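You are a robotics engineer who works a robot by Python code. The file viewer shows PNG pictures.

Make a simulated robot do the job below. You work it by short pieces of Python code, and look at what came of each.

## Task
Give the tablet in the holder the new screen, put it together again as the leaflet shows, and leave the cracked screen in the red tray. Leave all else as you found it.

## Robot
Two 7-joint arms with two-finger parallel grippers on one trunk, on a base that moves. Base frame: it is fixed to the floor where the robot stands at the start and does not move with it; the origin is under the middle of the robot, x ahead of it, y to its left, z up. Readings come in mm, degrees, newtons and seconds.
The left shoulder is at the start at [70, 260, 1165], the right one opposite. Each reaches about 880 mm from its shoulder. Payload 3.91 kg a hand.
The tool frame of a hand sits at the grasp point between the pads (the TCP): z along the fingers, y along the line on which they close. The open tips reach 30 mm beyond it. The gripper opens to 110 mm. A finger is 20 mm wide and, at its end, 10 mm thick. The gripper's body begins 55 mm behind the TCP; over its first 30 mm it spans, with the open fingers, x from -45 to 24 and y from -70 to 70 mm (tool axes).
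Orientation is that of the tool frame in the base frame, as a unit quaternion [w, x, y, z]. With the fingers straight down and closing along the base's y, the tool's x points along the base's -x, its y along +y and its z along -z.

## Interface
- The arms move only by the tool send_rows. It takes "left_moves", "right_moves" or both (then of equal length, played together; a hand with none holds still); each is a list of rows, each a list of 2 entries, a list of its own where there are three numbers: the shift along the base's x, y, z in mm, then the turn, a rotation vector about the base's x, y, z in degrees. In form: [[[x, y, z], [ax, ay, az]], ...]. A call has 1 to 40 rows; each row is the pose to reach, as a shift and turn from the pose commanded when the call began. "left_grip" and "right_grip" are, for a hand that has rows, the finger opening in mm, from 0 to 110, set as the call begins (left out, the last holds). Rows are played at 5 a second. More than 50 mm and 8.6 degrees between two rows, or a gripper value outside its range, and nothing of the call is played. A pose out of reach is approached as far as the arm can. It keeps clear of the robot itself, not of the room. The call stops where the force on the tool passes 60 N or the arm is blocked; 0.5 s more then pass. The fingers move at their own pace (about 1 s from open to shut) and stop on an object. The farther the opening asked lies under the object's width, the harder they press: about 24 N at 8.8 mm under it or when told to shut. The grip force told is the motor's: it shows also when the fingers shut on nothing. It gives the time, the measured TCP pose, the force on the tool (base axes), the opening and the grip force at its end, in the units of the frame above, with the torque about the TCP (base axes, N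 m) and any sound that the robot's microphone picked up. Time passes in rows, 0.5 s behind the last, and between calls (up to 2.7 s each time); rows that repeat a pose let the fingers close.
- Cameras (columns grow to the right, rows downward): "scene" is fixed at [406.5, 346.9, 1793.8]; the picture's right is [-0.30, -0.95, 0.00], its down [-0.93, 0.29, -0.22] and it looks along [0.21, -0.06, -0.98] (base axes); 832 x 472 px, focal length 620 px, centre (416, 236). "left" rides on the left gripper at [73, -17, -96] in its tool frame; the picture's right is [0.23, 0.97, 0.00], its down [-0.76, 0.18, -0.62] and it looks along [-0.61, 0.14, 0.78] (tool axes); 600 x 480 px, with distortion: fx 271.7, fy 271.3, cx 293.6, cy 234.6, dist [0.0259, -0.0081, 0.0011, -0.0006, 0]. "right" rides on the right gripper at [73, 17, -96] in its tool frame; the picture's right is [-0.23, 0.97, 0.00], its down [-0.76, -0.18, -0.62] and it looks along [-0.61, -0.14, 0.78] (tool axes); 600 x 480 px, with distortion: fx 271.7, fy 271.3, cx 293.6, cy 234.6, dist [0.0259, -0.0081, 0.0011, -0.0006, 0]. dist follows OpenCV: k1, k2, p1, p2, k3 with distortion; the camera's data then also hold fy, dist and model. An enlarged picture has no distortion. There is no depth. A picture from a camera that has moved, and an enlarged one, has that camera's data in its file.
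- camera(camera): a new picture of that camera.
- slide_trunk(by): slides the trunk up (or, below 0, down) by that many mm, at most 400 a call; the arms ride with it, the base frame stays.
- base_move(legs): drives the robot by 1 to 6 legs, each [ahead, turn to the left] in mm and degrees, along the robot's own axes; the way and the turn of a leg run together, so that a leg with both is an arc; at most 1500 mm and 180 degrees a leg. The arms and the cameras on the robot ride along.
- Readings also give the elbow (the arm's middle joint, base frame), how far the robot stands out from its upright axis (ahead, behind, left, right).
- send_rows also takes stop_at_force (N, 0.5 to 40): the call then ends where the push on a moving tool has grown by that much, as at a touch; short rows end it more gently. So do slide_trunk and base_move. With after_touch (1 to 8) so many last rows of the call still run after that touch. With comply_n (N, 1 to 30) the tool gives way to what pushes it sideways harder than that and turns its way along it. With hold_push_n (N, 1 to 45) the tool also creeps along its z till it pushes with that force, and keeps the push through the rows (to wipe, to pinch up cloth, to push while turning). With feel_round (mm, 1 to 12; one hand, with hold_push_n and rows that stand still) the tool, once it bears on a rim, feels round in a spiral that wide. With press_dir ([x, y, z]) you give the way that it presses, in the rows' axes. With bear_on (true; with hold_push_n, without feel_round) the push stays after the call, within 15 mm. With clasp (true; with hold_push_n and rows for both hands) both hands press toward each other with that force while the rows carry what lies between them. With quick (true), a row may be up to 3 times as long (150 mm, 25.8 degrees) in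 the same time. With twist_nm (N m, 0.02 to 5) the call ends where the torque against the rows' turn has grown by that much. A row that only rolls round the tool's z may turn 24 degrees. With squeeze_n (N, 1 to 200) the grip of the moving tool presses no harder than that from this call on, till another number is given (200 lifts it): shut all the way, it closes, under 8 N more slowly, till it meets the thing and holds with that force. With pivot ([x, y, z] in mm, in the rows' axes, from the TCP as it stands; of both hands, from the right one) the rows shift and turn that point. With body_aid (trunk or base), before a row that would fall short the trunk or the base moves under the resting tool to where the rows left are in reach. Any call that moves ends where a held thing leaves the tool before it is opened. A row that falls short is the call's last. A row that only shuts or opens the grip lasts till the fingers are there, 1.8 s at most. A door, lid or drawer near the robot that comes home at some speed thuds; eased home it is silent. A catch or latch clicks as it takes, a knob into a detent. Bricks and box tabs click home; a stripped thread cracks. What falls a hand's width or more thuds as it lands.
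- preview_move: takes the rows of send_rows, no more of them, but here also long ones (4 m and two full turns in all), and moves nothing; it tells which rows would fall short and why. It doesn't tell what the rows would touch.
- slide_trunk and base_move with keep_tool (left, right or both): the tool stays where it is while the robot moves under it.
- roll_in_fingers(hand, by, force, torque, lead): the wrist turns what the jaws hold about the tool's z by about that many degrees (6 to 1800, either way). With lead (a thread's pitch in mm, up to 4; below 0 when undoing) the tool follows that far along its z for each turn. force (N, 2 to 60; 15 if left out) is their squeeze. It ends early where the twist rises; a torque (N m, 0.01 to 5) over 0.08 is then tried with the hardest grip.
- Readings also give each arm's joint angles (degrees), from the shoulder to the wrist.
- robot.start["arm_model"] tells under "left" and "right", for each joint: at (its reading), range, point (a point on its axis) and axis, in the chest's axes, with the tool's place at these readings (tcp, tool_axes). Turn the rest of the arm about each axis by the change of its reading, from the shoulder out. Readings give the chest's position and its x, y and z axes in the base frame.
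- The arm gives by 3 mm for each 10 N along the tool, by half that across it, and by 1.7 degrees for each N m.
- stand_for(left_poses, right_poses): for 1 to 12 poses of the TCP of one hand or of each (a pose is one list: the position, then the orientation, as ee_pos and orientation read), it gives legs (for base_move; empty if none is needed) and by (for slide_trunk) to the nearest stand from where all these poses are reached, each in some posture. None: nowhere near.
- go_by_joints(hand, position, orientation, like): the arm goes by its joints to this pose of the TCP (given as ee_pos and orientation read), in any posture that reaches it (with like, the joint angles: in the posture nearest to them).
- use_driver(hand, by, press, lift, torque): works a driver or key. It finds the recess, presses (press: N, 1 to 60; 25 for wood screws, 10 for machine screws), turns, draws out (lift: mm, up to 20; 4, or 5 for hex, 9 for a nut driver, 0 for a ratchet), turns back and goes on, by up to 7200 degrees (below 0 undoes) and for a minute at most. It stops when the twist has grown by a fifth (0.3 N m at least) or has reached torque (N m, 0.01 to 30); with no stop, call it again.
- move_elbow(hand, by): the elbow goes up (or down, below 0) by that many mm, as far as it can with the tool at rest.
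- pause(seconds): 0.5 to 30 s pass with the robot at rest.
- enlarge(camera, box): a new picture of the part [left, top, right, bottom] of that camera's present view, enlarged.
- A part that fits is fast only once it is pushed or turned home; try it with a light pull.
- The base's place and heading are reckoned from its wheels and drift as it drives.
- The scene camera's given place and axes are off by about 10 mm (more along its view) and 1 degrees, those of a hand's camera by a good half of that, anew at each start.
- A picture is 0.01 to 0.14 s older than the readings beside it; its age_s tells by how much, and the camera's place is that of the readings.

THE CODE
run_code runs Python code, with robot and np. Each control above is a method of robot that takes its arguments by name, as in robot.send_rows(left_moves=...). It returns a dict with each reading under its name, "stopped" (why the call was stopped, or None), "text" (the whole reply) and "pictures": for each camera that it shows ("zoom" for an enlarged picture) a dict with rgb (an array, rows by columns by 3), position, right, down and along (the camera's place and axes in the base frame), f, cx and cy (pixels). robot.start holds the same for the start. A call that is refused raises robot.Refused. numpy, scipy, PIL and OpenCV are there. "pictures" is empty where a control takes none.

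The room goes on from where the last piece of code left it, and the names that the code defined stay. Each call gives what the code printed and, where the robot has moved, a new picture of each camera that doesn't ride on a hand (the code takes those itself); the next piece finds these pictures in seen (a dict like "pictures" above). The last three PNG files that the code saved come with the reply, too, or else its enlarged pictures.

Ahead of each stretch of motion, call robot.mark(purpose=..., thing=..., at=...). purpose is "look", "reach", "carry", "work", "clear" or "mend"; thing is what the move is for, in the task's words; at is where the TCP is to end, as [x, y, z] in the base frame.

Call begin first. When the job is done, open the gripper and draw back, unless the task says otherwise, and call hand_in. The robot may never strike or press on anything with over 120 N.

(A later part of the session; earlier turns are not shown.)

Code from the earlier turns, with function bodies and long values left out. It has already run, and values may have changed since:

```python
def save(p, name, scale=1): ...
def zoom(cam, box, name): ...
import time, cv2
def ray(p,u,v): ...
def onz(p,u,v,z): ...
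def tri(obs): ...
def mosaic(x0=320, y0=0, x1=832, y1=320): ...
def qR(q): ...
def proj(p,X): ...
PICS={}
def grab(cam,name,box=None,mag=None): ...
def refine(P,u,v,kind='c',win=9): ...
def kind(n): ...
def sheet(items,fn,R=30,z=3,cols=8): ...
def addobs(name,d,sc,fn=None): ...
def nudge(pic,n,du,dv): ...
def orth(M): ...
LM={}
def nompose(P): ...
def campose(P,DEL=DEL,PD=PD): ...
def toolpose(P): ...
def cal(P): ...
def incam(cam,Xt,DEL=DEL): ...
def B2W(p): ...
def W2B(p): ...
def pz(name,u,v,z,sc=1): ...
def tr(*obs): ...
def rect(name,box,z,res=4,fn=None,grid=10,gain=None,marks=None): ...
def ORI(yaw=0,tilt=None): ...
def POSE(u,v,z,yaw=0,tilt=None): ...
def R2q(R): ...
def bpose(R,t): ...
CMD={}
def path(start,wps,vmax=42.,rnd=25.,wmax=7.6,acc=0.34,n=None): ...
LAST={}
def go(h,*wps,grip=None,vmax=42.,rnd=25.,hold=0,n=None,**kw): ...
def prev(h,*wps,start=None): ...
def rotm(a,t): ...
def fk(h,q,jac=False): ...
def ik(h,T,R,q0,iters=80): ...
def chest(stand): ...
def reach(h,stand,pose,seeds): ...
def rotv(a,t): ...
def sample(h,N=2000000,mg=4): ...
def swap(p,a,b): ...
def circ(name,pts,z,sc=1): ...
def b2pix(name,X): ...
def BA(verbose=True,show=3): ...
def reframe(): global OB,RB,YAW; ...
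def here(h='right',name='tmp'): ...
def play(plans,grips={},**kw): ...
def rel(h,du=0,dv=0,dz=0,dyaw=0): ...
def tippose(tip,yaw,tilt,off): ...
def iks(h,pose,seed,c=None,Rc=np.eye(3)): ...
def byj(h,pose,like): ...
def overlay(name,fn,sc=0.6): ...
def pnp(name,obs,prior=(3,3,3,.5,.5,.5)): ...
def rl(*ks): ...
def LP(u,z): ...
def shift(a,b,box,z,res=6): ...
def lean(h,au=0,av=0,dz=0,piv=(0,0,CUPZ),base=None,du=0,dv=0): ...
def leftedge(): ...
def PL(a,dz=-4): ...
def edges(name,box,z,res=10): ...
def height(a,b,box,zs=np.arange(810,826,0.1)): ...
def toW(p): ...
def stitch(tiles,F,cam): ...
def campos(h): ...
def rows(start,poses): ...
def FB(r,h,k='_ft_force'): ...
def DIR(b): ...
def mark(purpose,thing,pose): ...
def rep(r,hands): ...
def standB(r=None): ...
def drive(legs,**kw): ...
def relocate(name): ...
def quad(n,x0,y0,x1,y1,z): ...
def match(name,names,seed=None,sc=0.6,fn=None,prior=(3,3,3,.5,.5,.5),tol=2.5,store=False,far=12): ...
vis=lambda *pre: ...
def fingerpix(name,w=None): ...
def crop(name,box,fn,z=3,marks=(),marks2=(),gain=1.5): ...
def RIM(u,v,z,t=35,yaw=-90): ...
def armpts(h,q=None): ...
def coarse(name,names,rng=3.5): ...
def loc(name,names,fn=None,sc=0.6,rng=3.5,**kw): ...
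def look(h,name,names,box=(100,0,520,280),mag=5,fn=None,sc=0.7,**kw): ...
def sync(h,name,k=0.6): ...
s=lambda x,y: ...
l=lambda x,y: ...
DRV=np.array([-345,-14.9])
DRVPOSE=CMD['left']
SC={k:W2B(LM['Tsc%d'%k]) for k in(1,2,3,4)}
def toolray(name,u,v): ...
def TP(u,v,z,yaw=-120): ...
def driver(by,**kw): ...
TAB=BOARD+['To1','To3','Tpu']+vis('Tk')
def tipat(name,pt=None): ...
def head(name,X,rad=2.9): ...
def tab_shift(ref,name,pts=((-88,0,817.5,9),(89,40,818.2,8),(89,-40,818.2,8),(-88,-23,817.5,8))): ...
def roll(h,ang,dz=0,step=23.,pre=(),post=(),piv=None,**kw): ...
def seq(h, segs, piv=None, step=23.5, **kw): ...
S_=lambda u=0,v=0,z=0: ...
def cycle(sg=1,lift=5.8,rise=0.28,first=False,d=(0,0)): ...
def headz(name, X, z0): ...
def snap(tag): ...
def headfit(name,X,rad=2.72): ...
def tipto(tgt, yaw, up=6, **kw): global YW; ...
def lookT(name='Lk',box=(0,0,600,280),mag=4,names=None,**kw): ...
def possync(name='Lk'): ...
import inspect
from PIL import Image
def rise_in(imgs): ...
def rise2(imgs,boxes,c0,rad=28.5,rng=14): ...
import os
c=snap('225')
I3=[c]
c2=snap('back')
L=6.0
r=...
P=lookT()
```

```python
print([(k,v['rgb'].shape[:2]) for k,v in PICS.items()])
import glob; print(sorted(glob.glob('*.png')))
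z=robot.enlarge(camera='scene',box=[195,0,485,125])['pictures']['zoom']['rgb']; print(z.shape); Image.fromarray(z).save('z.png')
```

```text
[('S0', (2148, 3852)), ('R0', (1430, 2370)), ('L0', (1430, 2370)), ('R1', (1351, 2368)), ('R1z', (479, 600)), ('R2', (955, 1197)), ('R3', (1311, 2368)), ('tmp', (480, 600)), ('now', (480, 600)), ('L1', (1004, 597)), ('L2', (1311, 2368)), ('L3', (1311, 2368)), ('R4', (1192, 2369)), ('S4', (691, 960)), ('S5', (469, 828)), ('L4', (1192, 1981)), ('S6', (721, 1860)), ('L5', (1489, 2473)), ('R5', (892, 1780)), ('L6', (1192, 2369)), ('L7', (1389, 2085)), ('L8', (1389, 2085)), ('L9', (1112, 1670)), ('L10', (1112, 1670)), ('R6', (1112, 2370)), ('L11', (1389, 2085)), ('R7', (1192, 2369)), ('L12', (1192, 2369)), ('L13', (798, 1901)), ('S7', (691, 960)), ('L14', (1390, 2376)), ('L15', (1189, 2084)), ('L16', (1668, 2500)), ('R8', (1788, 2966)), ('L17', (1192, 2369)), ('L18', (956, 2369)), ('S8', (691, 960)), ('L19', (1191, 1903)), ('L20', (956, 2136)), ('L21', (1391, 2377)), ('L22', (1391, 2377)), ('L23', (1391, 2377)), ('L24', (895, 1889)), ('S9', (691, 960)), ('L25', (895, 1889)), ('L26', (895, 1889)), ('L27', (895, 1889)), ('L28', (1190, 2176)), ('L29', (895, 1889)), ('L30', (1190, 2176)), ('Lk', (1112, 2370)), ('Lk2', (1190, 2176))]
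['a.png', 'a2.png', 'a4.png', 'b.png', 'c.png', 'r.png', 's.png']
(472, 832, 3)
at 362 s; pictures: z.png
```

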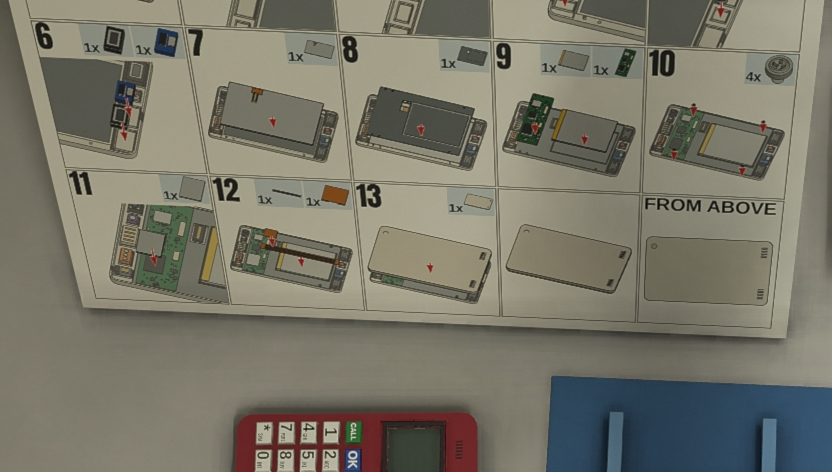

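```python
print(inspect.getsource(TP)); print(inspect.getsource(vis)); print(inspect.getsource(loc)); print(DRV, bpose(DRVPOSE) if 'bpose' in globals() else '')
possync()
w1=TP(50,52,845,-15); w2=TP(-300,-8,866,-57); w3=TP(-345,-14.9,848,-60)
mark('carry','screwdriver',w3)
r=go('left',w1,w2,w3,rnd=30)
YW=-60
P=grab('left','L31',box=[0,0,600,330],mag=4); P['w']=LAST['left_grip_width']
Image.fromarray(P['rgb']).resize((1190,654)).save('a.png'); print(tipat('L31'))
```

```text
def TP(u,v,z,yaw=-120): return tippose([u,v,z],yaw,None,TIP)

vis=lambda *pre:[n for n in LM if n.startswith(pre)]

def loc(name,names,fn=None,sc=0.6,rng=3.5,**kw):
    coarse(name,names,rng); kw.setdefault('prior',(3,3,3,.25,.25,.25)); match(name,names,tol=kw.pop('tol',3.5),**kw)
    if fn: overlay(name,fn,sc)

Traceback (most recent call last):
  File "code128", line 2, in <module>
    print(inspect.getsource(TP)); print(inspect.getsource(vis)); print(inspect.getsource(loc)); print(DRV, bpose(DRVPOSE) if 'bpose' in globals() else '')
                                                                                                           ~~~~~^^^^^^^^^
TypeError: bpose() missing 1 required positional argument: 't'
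at 362 s; pictures: none, as the robot has not moved
```

```python
possync()
w1=TP(50,52,845,-15); w2=TP(-300,-8,866,-57); w3=TP(-345,-14.9,848,-60)
mark('carry','screwdriver',w3)
r=go('left',w1,w2,w3,rnd=30)
YW=-60
P=grab('left','L31',box=[0,0,600,330],mag=4); P['w']=LAST['left_grip_width']
Image.fromarray(P['rgb']).resize((1190,654)).save('a.png'); print(tipat('L31')); print(list(LM.keys()))
```

```text
left at [-344.98  -14.13  942.46  -60.31    0.16   -0.53] cmd [-344.08  -14.6   942.9   -60.      0.      0.  ] F [ 0.3  1.  -0.2] T [-0.02  0.03  0.02] w 13.3 gf 24.0
  t 366.2 stopped:  []
[-345.03  -14.16  847.55]
['A_FL', 'A_FR', 'A_NL', 'A_NR', 'B_FL', 'B_FR', 'B_NL', 'B_NR', 'C_FL', 'C_FR', 'C_NL', 'C_NR', 'N_FL', 'N_FR', 'N_NL', 'N_NR', 'hFL', 'hFR', 'hNL', 'hNR', 'l_FL', 'l_FR', 'l_NL', 'l_NR', 's1', 's2', 's3', 's4', 't_NL', 't_NR', 'r1a', 'r1b', 'r1c', 'r1d', 'r2a', 'r2b', 'r2c', 'r2d', 'rA1a', 'rA1b', 'rA1c', 'rA1d', 'rA2a', 'rA2b', 'rA2c', 'rA2d', 'rB1a', 'rB1b', 'rB1c', 'rB1d', 'rB2a', 'rB2b', 'rB2c', 'rB2d', 'rB3a', 'rB3b', 'rB3c', 'rB3d', 'rB4a', 'rB4b', 'rB4c', 'rB4d', 'rC6a', 'rC6b', 'rC6c', 'rC6d', 'rC5a', 'rC5b', 'rC5c', 'rC5d', 'rC4a', 'rC4b', 'rC4c', 'rC4d', 'rC3a', 'rC3b', 'rC3c', 'rC3d', 'oFL', 'oFR', 'oLF', 'oLN', 'oNL', 'oNR', 'Tshd', 'Tshb', 'Tsha', 'Tshc', 'Tcwd', 'Tcwb', 'Tcwa', 'Tcbd', 'Tcbc', 'Trbd', 'Trbb', 'Trbc', 'Tpld', 'Tplc', 'Tk1d', 'Tk1b', 'Tk1a', 'Tk1c', 'Tk2d', 'Tk2b', 'Tk2a', 'Tk2c', 'Tba', 'Tbc', 'Tsc1', 'Tsc2', 'Tsc3', 'Tsc4', 'To1', 'To3', 'Tpu']
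at 366 s; pictures: scene, a.png
```

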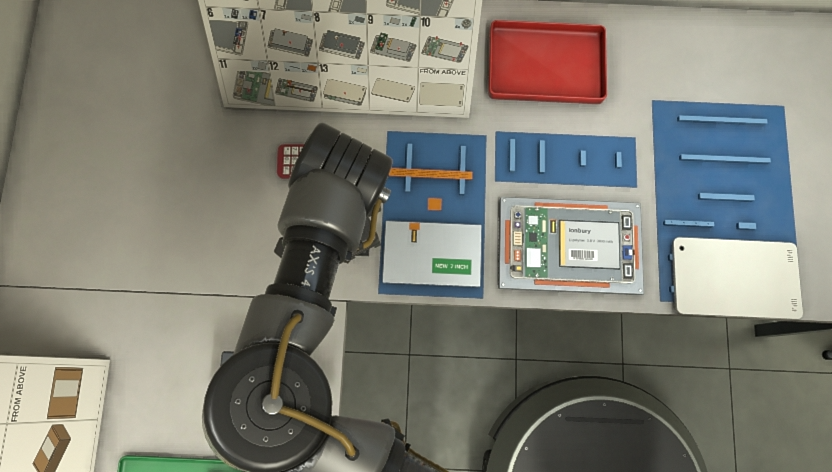

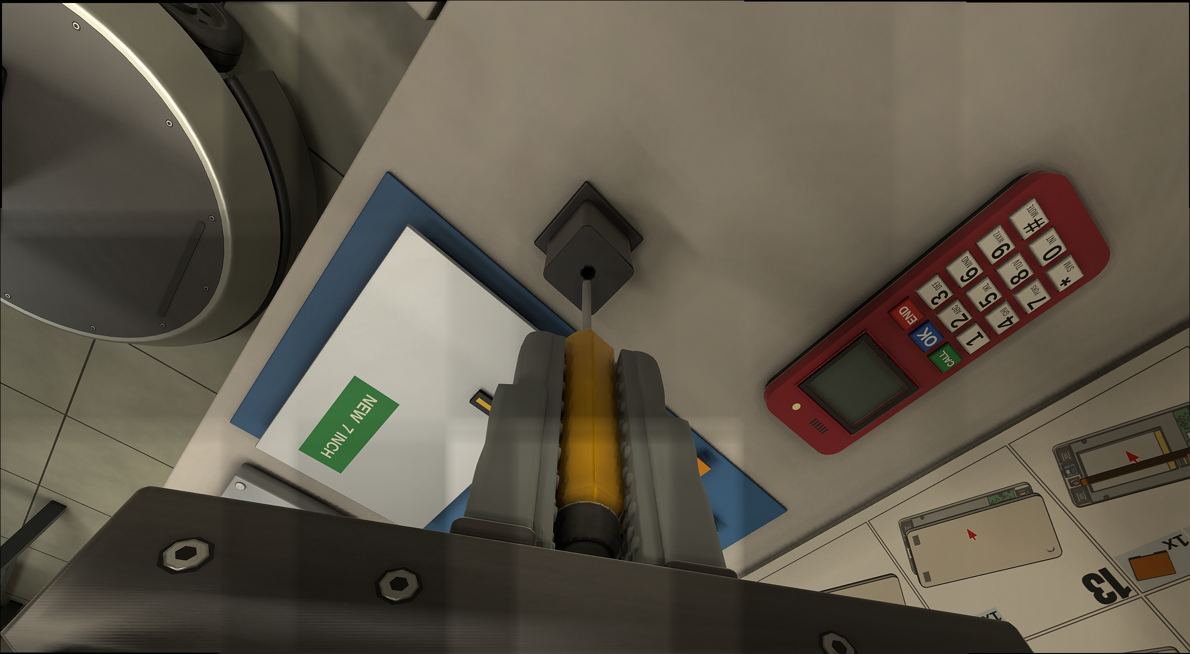

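```python
t=tipat('L31')
rect('L31',(-365,-35,-325,5),839,18,'r.png',grid=5,gain=2.2,marks=[t])
for n in ['rB1a','rB1b','rB1c','rB1d','rB2a','rB2c','rB2d','rB3a','rB3d','rB4a','rB4d','rC5a','rC5d','rC6a','rC6d','N_FL','N_NR','Tba','Tbc']: print(n,LM[n])
```

```text
rB1a [678.3   92.03 810.09]
rB1b [731.03  73.59 810.09]
rB1c [680.71  99.38 810.11]
rB1d [733.38  81.01 810.05]
rB2a [661.86  44.85 810.09]
rB2c [664.1   52.23 810.09]
rB2d [716.9   33.79 810.07]
rB3a [653.3  -25.16 810.09]
rB3d [679.93 -26.34 810.08]
rB4a [633.42 -81.89 810.07]
rB4d [660.14 -82.99 810.1 ]
rC5a [ 568.63 -325.08  810.08]
rC5d [ 625.15 -186.23  810.08]
rC6a [ 634.57 -348.15  810.08]
rC6d [ 691.31 -209.29  810.08]
N_FL [655.81 322.16 813.64]
N_NR [510.   208.44 813.61]
Tba [494.56  16.35 819.14]
Tbc [509.6   59.27 819.13]
at 366 s; pictures: r.png
```

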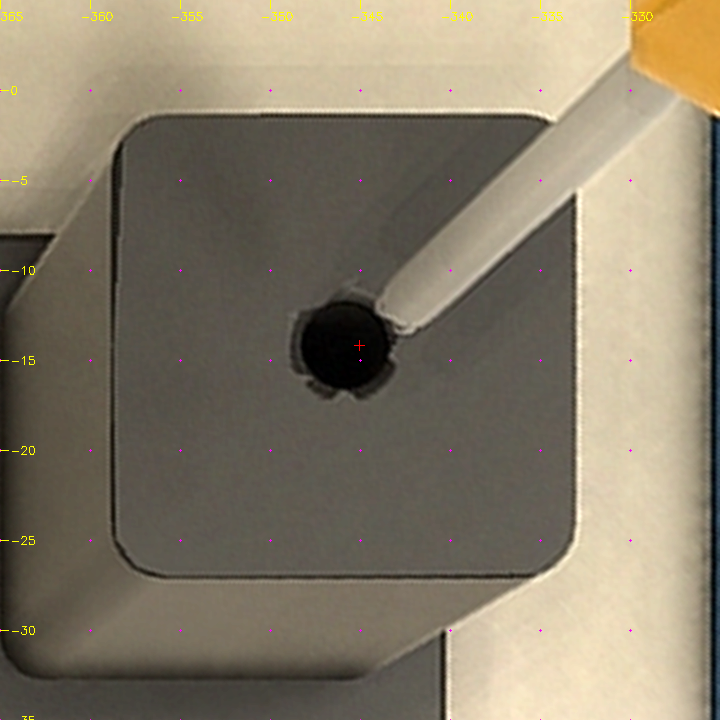

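```python
mark('carry','screwdriver',rel('left',-0.8,0,-47))
r=seq('left',[S_(-0.8,0,-2),S_(z=-3),S_(z=-4),S_(z=-4)]+[S_(z=-5)]*6+[S_(z=-2.5),S_(z=-1.7)],stop_at_force=6)
P=grab('left','L32',box=[0,0,600,330],mag=4); P['w']=LAST['left_grip_width']
Image.fromarray(P['rgb']).resize((1190,654)).save('a.png'); print(tipat('L32'))
```

```text
left at [-344.22  -13.7   896.38  -60.31    0.49   -0.46] cmd [-344.88  -14.6   895.7   -60.      0.      0.  ] F [-0.   1.4  1. ] T [ 0.09  0.01 -0.03] w 13.3 gf 23.9
  t 368.9 stopped:  []
[-344.39  -13.18  801.47]
at 369 s; pictures: scene, a.png
```

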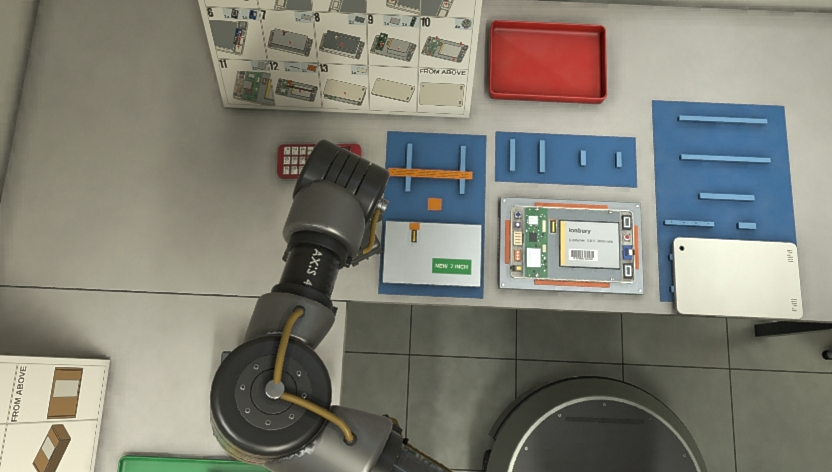

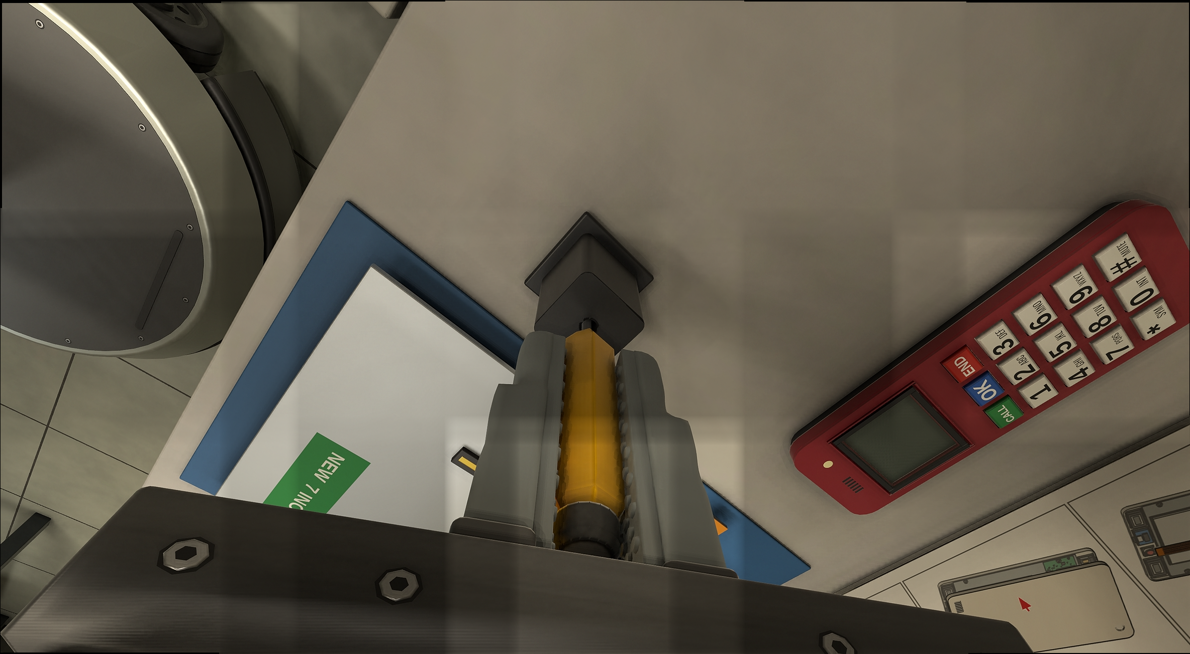

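```python
for k in PICS:
    if k[0] in 'LR':
        try: print(k, W2B(cal(PICS[k])['position']).round(0), round(PICS[k]['f']))
        except Exception as e: print(k,e)
z=robot.enlarge(camera='scene',box=[492,190,652,300])['pictures']['zoom']['rgb']; Image.fromarray(z).resize((z.shape[1]*3//2,z.shape[0]*3//2),Image.BICUBIC).save('z.png')
rect('L28',(-105,-68,105,68),817,7,'r.png',gain=1.3)
```

```text
R0 [ 193. -244. 1124.] 1087
L0 [-319. -254. 1142.] 1087
R1 [ 340.  118. 1016.] 1087
R1z [ 340.  118. 1016.] 1630
R2 [358. 117. 931.] 1087
R3 [-69.  13. 984.] 1087
L1 [-319. -253. 1141.] 1630
L2 [-311.  -62. 1097.] 1087
L3 [-231.  -17.  919.] 1087
R4 [-72.  14. 955.] 1087
L4 [-228.  -16.  914.] 1087
L5 [-265.  -17. 1009.] 1358
R5 [194. -29. 947.] 815
L6 [ -82.  117. 1009.] 1087
L7 [-109.  -27.  961.] 1358
L8 [-107.  -25.  948.] 1358
L9 [-106.  -28.  948.] 1087
L10 [-107.  -27.  950.] 1087
R6 [ 68.  29. 982.] 1087
L11 [-106.  -28.  959.] 1358
R7 [ 69.  32. 974.] 1087
L12 [-364.   93.  946.] 1087
L13 [-362.   94.  939.] 1087
L14 [-110.   12.  952.] 1358
L15 [-111.   10.  948.] 1358
L16 [-111.    9.  957.] 1630
R8 [ 69.  32. 974.] 1630
L17 [-297.   44.  939.] 1087
L18 [-296.   43.  931.] 1087
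L19 [-401.  -66.  994.] 1087
L20 [-400.  -65.  995.] 1087
L21 [-128.   75. 1027.] 1358
L22 [ -62.  -21. 1015.] 1358
L23 [  16.   51. 1014.] 1358
L24 [  20.   51. 1012.] 1358
L25 [  19.   51. 1013.] 1358
L26 [  18.   51. 1014.] 1358
L27 [  18.   51. 1011.] 1358
L28 [ -60.  -21. 1011.] 1358
L29 [  17.   51. 1015.] 1358
L30 [ -60.  -20. 1011.] 1358
Lk [  59.  -18. 1014.] 1087
Lk2 [ -59.  -19. 1017.] 1358
L31 [-401.  -65. 1042.] 1087
L32 [-400.  -65.  996.] 1087
at 369 s; pictures: z.png, r.png
```

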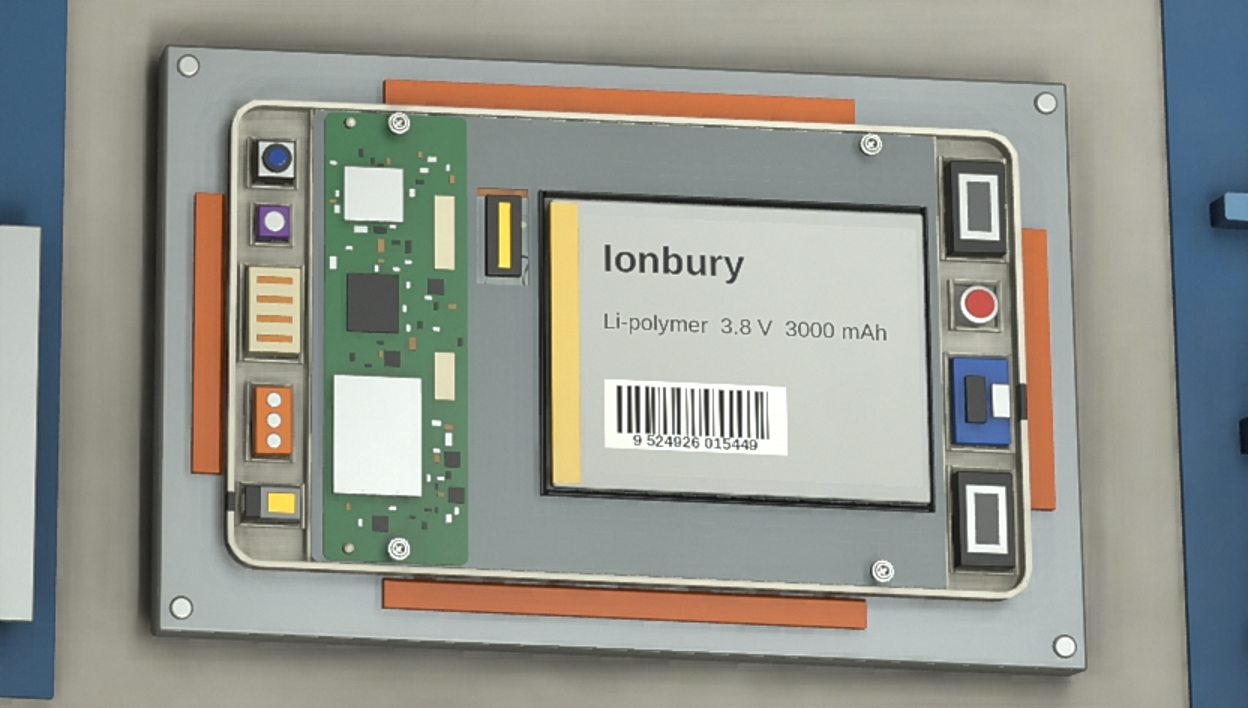

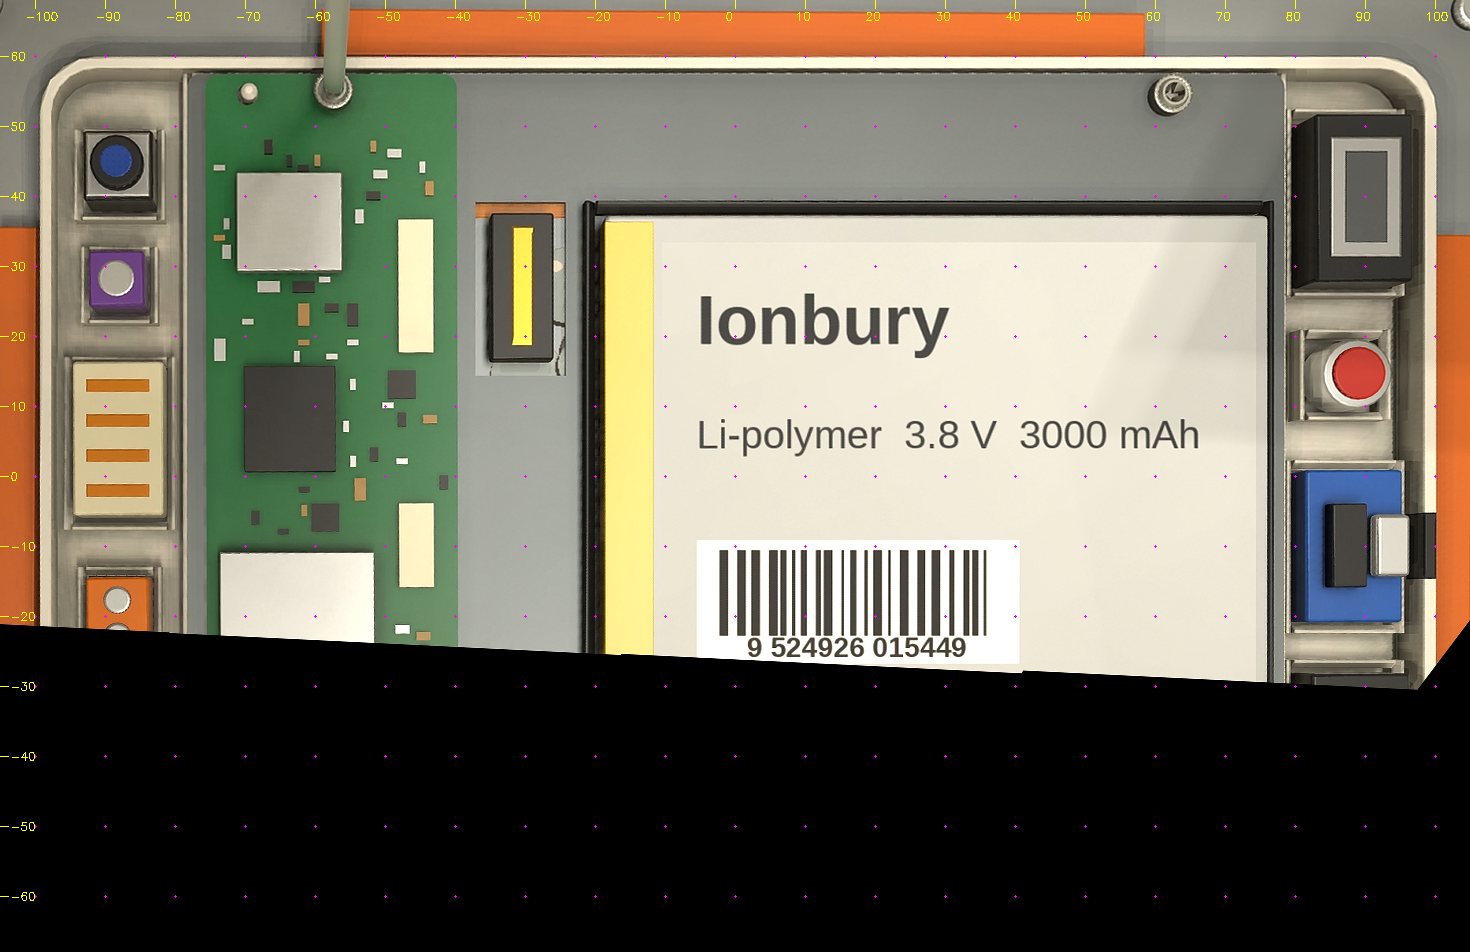

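```python
def panel(names,box,z,res,gain=1.6,fn='r.png',grid=2,cols=4):
    ims=[]
    for n in names:
        rect(n,box,z,res,'t_.png',grid=grid,gain=gain); im=np.array(Image.open('t_.png')); cv2.putText(im,n,(5,im.shape[0]-8),0,0.7,(0,255,255),2); ims.append(im)
    while len(ims)%cols: ims.append(ims[0]*0)
    Image.fromarray(np.vstack([np.hstack(ims[i:i+cols]) for i in range(0,len(ims),cols)])).save(fn); os.remove('t_.png')
panel(['L6','L21','L7','L14','L28','L23','R8','L16'],(-29,32,-15,44),815,30,gain=2.0)
panel(['L6','L21','L7','L14','L22','R5','R8','R6'],(-29,-44,-15,-32),815,30,gain=2.0,fn='r2.png')
```

```text
at 369 s; pictures: r.png, r2.png
```

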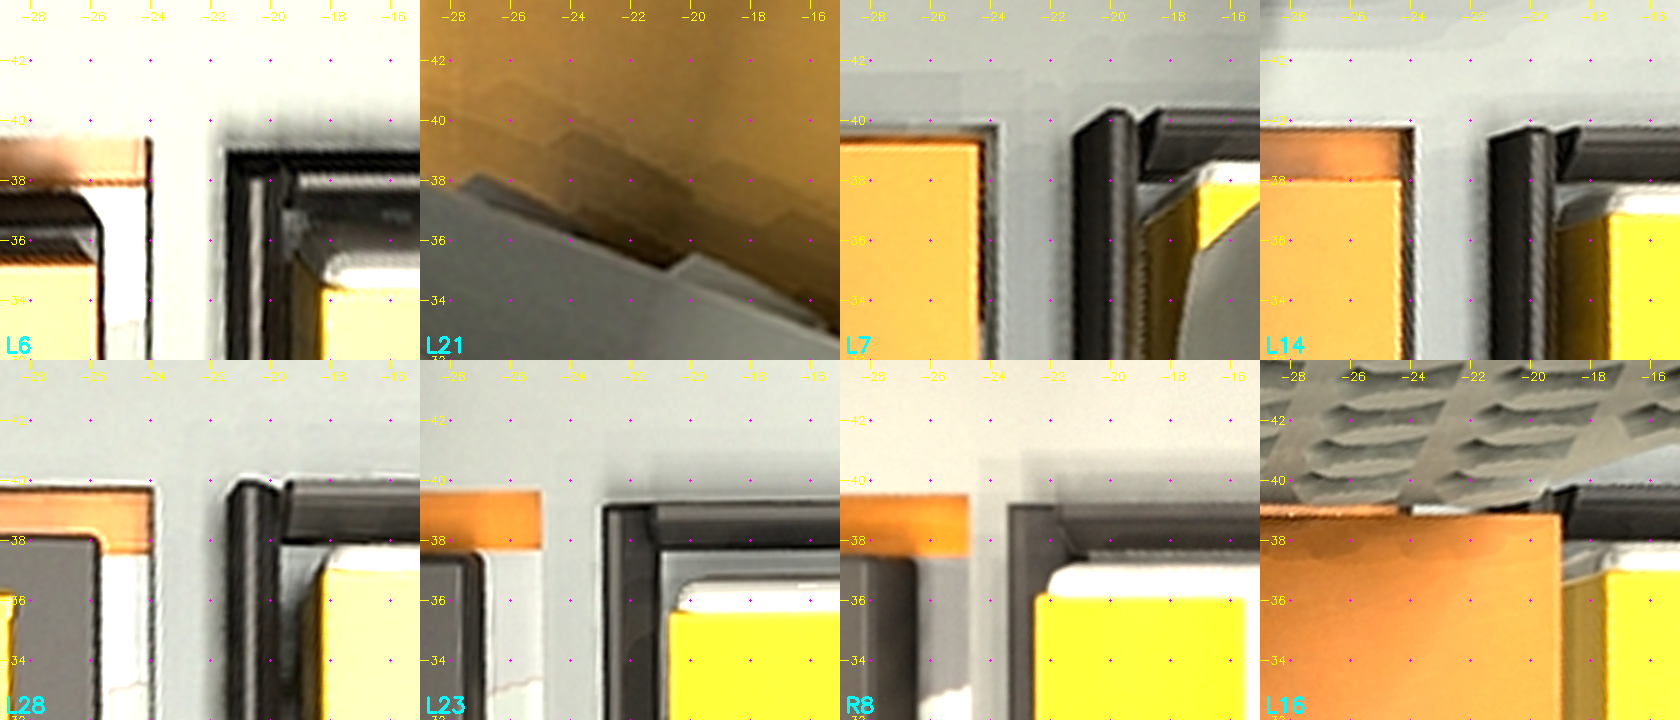

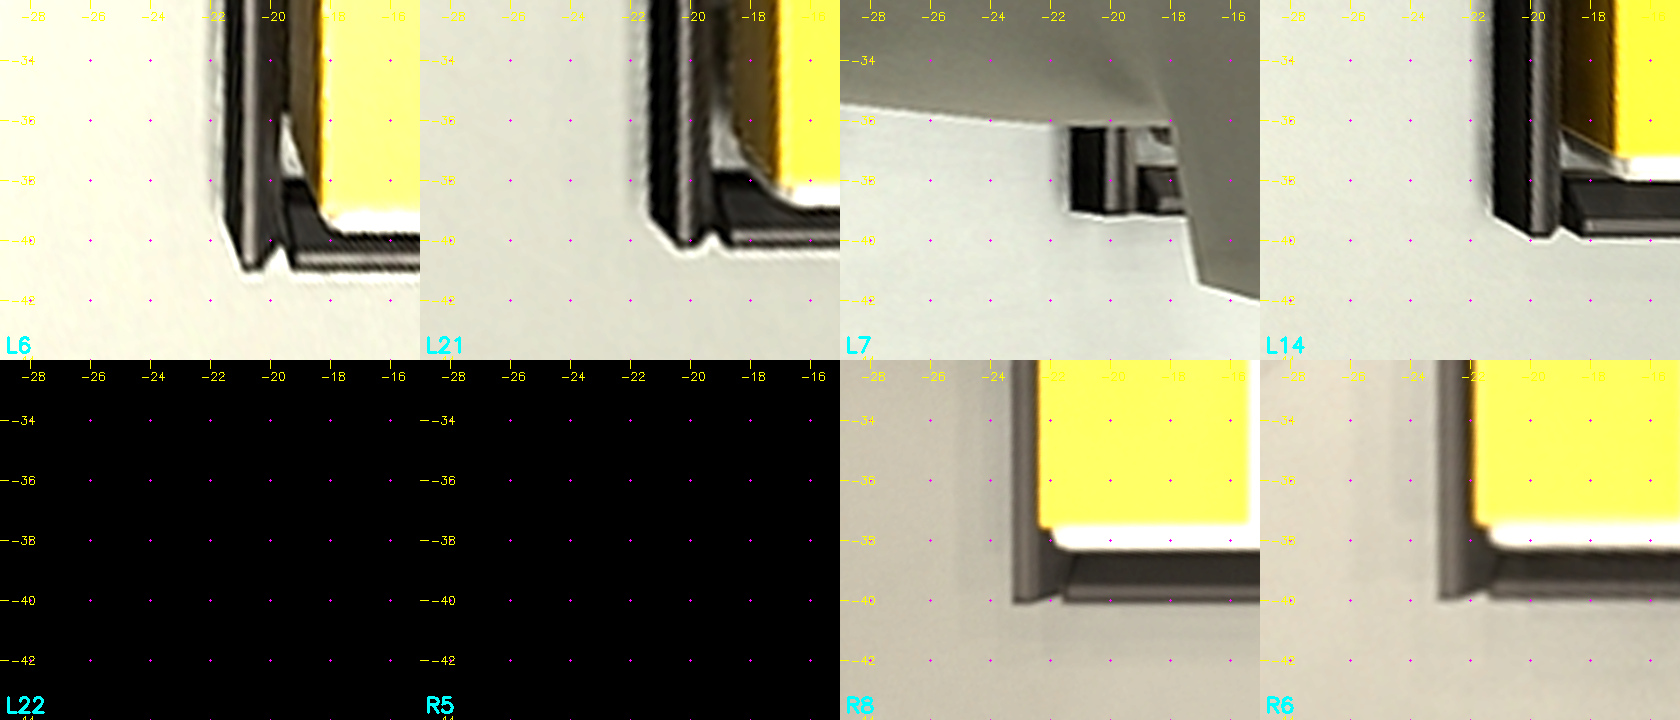

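```python
w=[POSE(-290,17,896,-60),POSE(-100,5,885,-85),POSE(-3,0,860,-90)]
mark('clear','screwdriver',w[0])
p=[CMD['left']]*2+path(CMD['left'],w,42.,30.)
r=play({'left':p},{'left':90})
P=look('left','L33',TAB,box=(0,0,600,330),mag=4,fn='a.png',sc=0.6)
```

```text
left at [ -3.24  -0.64 860.66 -90.15   0.06  -0.27] cmd [ -3.   0. 860. -90.   0.   0.] F [-0.   0.6  0.6] T [-0.03 -0.02  0.  ] w 90.1 gf 0.1
  t 372.9 stopped:  []
L33 good 11 of 13 rms 0.61 delta [ 2.12 -0.6  -0.68  0.17  0.02 -0.06] tool [ -1.14  -1.03 860.01 -90.21   0.23  -0.25]
at 373 s; pictures: scene, a.png
```

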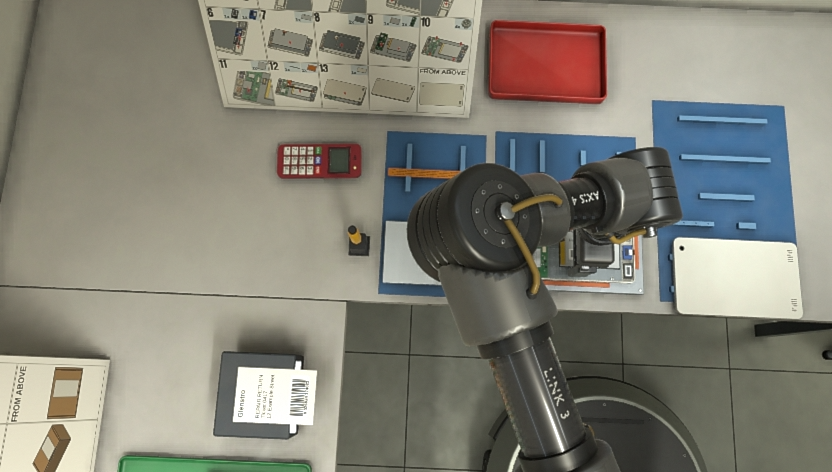

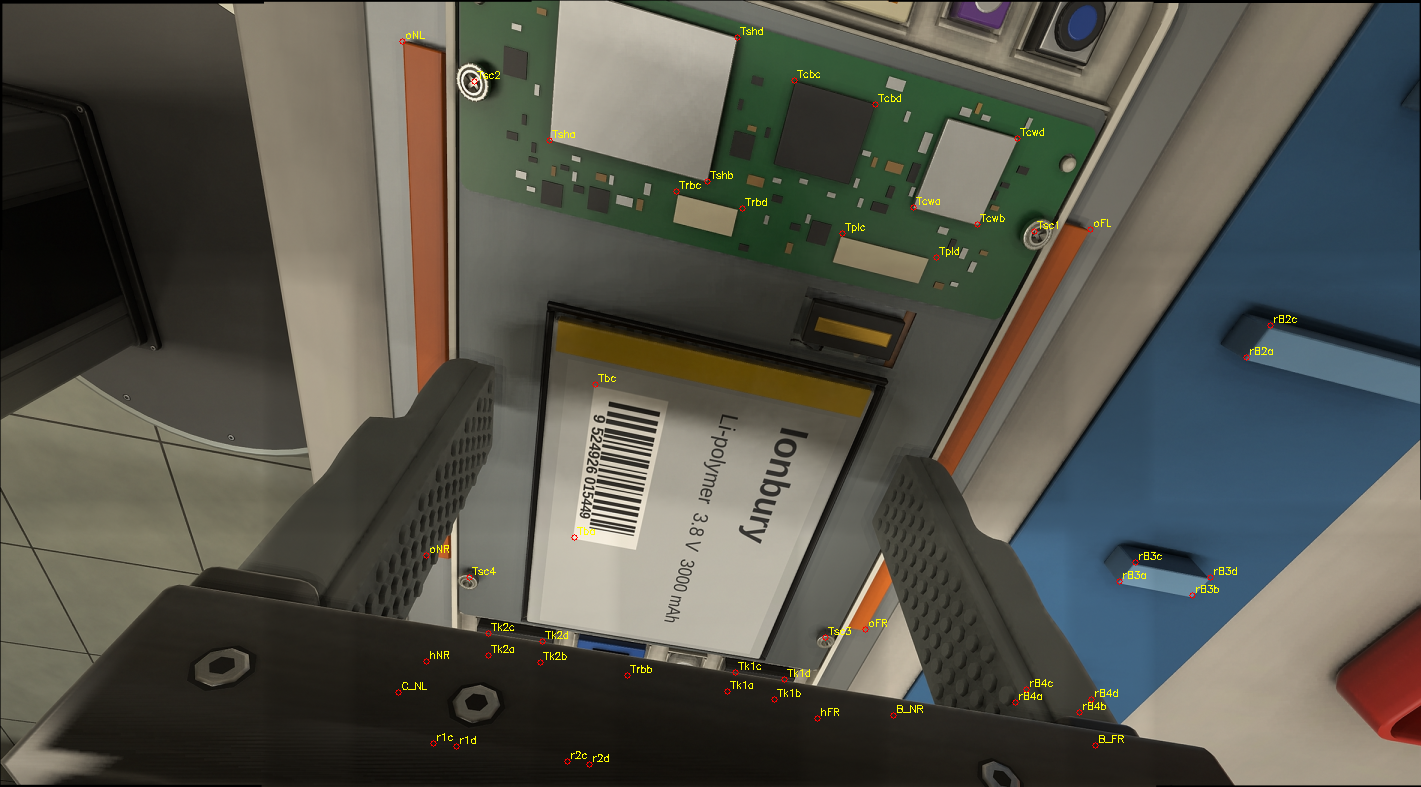

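```python
sync('left','L33')
tg=POSE(0,0.1,844.9,-90)
mark('reach','midframe with battery and board',tg)
r=go('left',POSE(0,0.1,850,-90),tg,vmax=6,rnd=2,grip=86,hold=1,stop_at_force=4)
P=look('left','L34',TAB,box=(0,0,600,330),mag=4,fn='a.png',sc=0.6)
```

```text
left at [ -1.15   1.64 844.74 -90.51   0.07  -0.25] cmd [ -1.15   1.64 844.74 -90.51   0.07  -0.25] F [-0.2 -0.4  0.6] T [-0.03  0.01  0.  ] w 86.1 gf 0.0
  t 374.6 stopped: stopped in row 6 (left hand): the force on the tool changed by as much as was asked; the commanded pose now li []
L34 good 11 of 15 rms 0.64 delta [-0.67 -0.26  1.5  -0.35 -0.34  0.1 ] tool [ -1.29   0.93 846.57 -90.41  -0.28  -0.59]
at 375 s; pictures: scene, a.png
```

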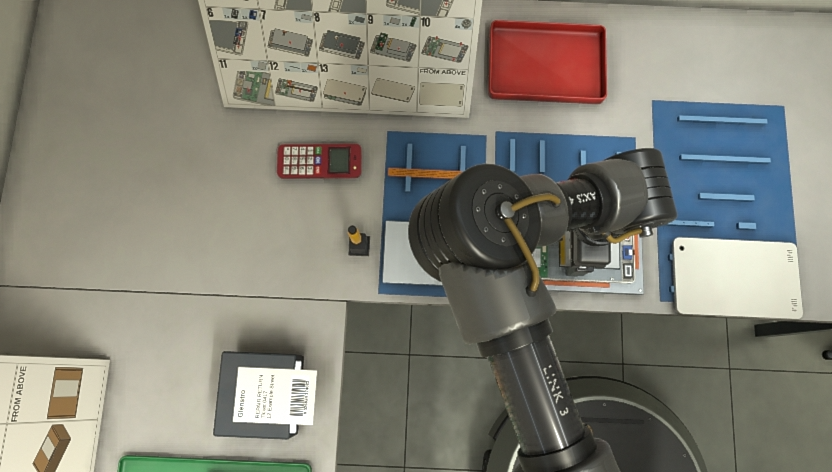

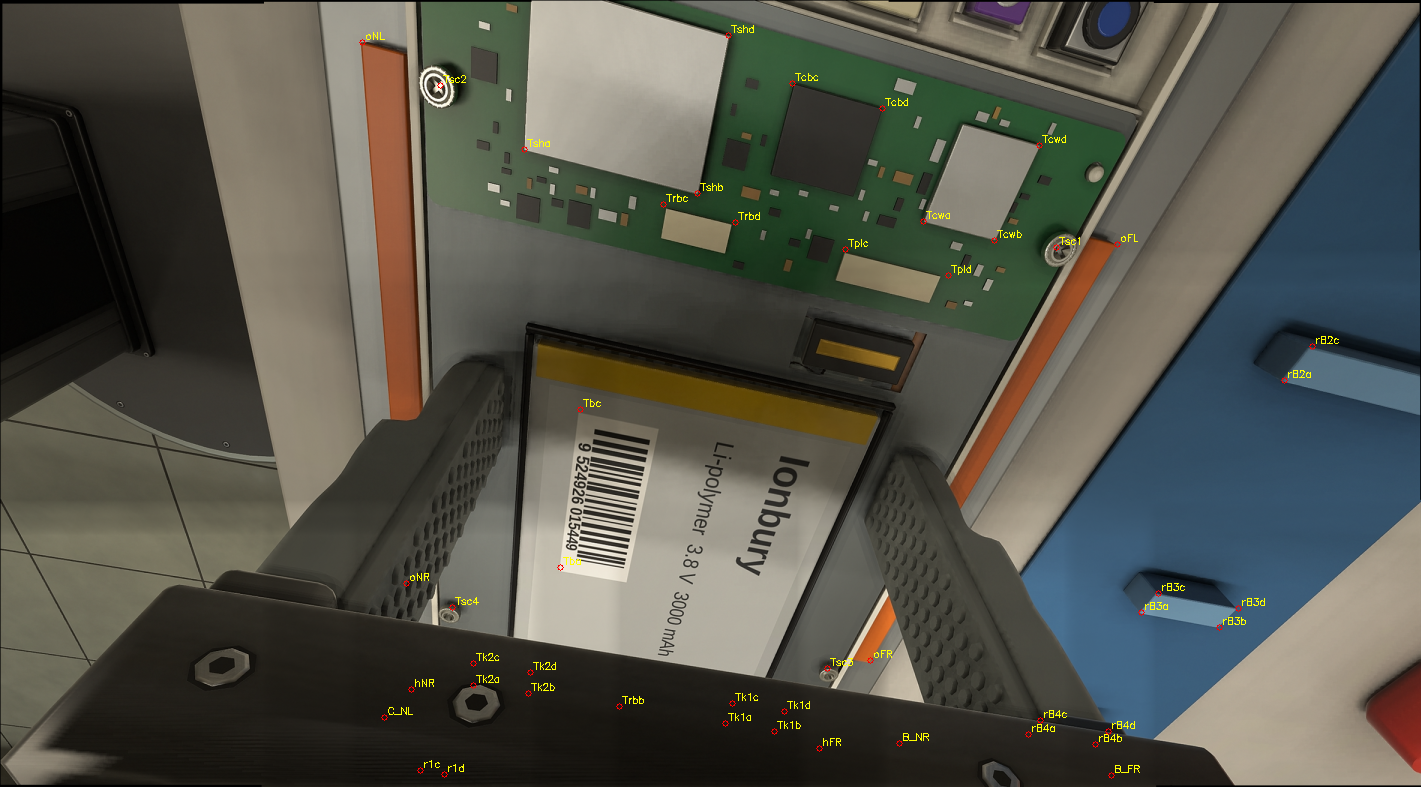

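```python
print(TAB); TAB=[n for n in TAB if not n.startswith('Tsc')]
p=[rel('left',0.3,-0.8,-0.4,0.3)]*6
r=play({'left':p},{'left':60},squeeze_n=22)
P=look('left','L35',TAB,box=(0,0,600,330),mag=4,fn='a.png',sc=0.6)
```

```text
['Tshd', 'Tshb', 'Tsha', 'Tshc', 'Tcwd', 'Tcwb', 'Tcwa', 'Tcbd', 'Tcbc', 'To1', 'To3', 'Tpu', 'Tk1d', 'Tk1b', 'Tk1a', 'Tk1c', 'Tk2d', 'Tk2b', 'Tk2a', 'Tk2c']
left at [ -2.63   0.04 846.25 -89.81  -0.03  -0.2 ] cmd [ -0.85   0.84 844.34 -90.21   0.07  -0.25] F [-0.9  1.   1.2] T [ 0.03 -0.01 -0.02] w 76.9 gf 23.1
  t 375.9 stopped:  []
L35 good 10 of 15 rms 0.93 delta [ 2.43  0.49 -0.07 -0.09  0.4  -0.13] tool [ -0.83   0.22 845.65 -89.94  -0.12   0.19]
at 376 s; pictures: scene, a.png
```

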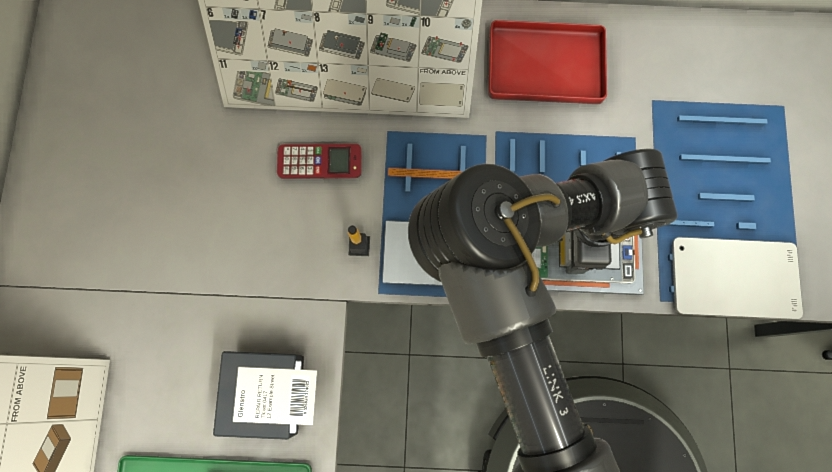

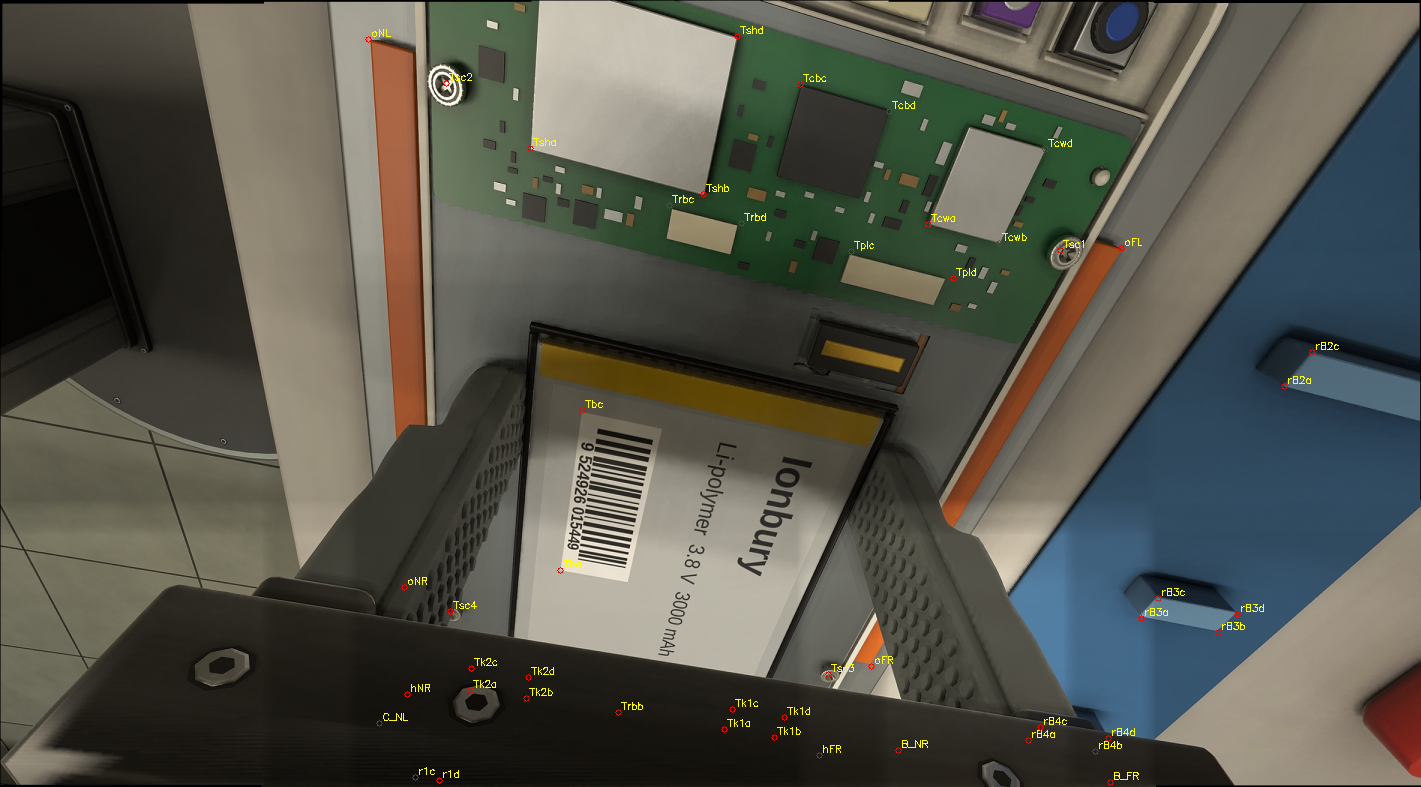

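```python
GRIPCMD=CMD['left']
mark('carry','midframe with battery and board',rel('left',0,0,25))
r=seq('left',[S_(z=1),S_(z=1.3),S_(z=1.5),S_(z=1.4),S_(),S_()],stop_at_force=7)
P=grab('left','L36',box=[0,0,600,330],mag=4); P['w']=LAST['left_grip_width']
def flowcmp(a,b,pts,hw=28,m=40):
    A=cv2.cvtColor(PICS[a]['rgb'],cv2.COLOR_RGB2GRAY).astype(np.float32); B=cv2.cvtColor(PICS[b]['rgb'],cv2.COLOR_RGB2GRAY).astype(np.float32); o={}
    for k,(x,y) in pts.items():
        x=int(x/0.6);y=int(y/0.6); x0,y0=max(0,x-hw),max(0,y-hw); T=A[y0:y+hw,x0:x+hw]; sx,sy=max(0,x0-m),max(0,y0-m); S=B[sy:y+hw+m,sx:x+hw+m]
        R=cv2.matchTemplate(S,T,cv2.TM_CCOEFF_NORMED); _,v,_,l=cv2.minMaxLoc(R); j,i=l; d=np.array([j+sx-x0,i+sy-y0],float)
        if 0<j<R.shape[1]-1: d[0]+=0.5*(R[i,j-1]-R[i,j+1])/(R[i,j-1]-2*R[i,j]+R[i,j+1])
        if 0<i<R.shape[0]-1: d[1]+=0.5*(R[i-1,j]-R[i+1,j])/(R[i-1,j]-2*R[i,j]+R[i+1,j])
        o[k]=d; print('%-10s'%k,d.round(1),round(v,2))
    return o
PT={'pocketNL':(533,326),'pocketFL':(895,408),'barcode':(600,420),'shield':(533,148),'chip':(885,112),'can':(1040,150),'screw2':(446,84),'screw1':(1065,252),'pin':(1100,177),'screw3':(828,677),'socket':(905,362),'framecam':(1110,25),'framepur':(985,15),'stopNL':(371,41),'stopFL':(1120,248),'rail':(1285,385)}
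o=flowcmp('L35','L36',PT)
Image.fromarray(P['rgb']).resize((1421,787)).save('a.png')
```

```text
left at [ -1.37   1.25 850.11 -89.97   0.03  -0.31] cmd [ -0.85   0.84 849.54 -90.21   0.07  -0.25] F [-0.7 -0.9 -0.9] T [0.02 0.01 0.  ] w 76.9 gf 24.4
  t 377.3 stopped:  []
pocketNL   [-1.   1.7] 0.98
pocketFL   [0.5 0.1] 0.95
barcode    [ 0.4 -1.1] 0.99
shield     [-5.2  4.7] 0.99
chip       [4.6 3. ] 0.97
can        [9.9 3.6] 0.98
screw2     [-3.9  2.6] 0.94
screw1     [0. 2.] 0.89
pin        [36.1 40. ] 0.26
screw3     [-16.   -2.3] 0.72
socket     [-11.1 -15.2] 0.8
framecam   [-25.8  -0.8] 0.95
framepur   [-18.   0.] 0.94
stopNL     [14.5 -2.4] 0.98
stopFL     [-20.5 -10.2] 0.92
rail       [-26.  -14.7] 0.99
at 377 s; pictures: scene, a.png
```

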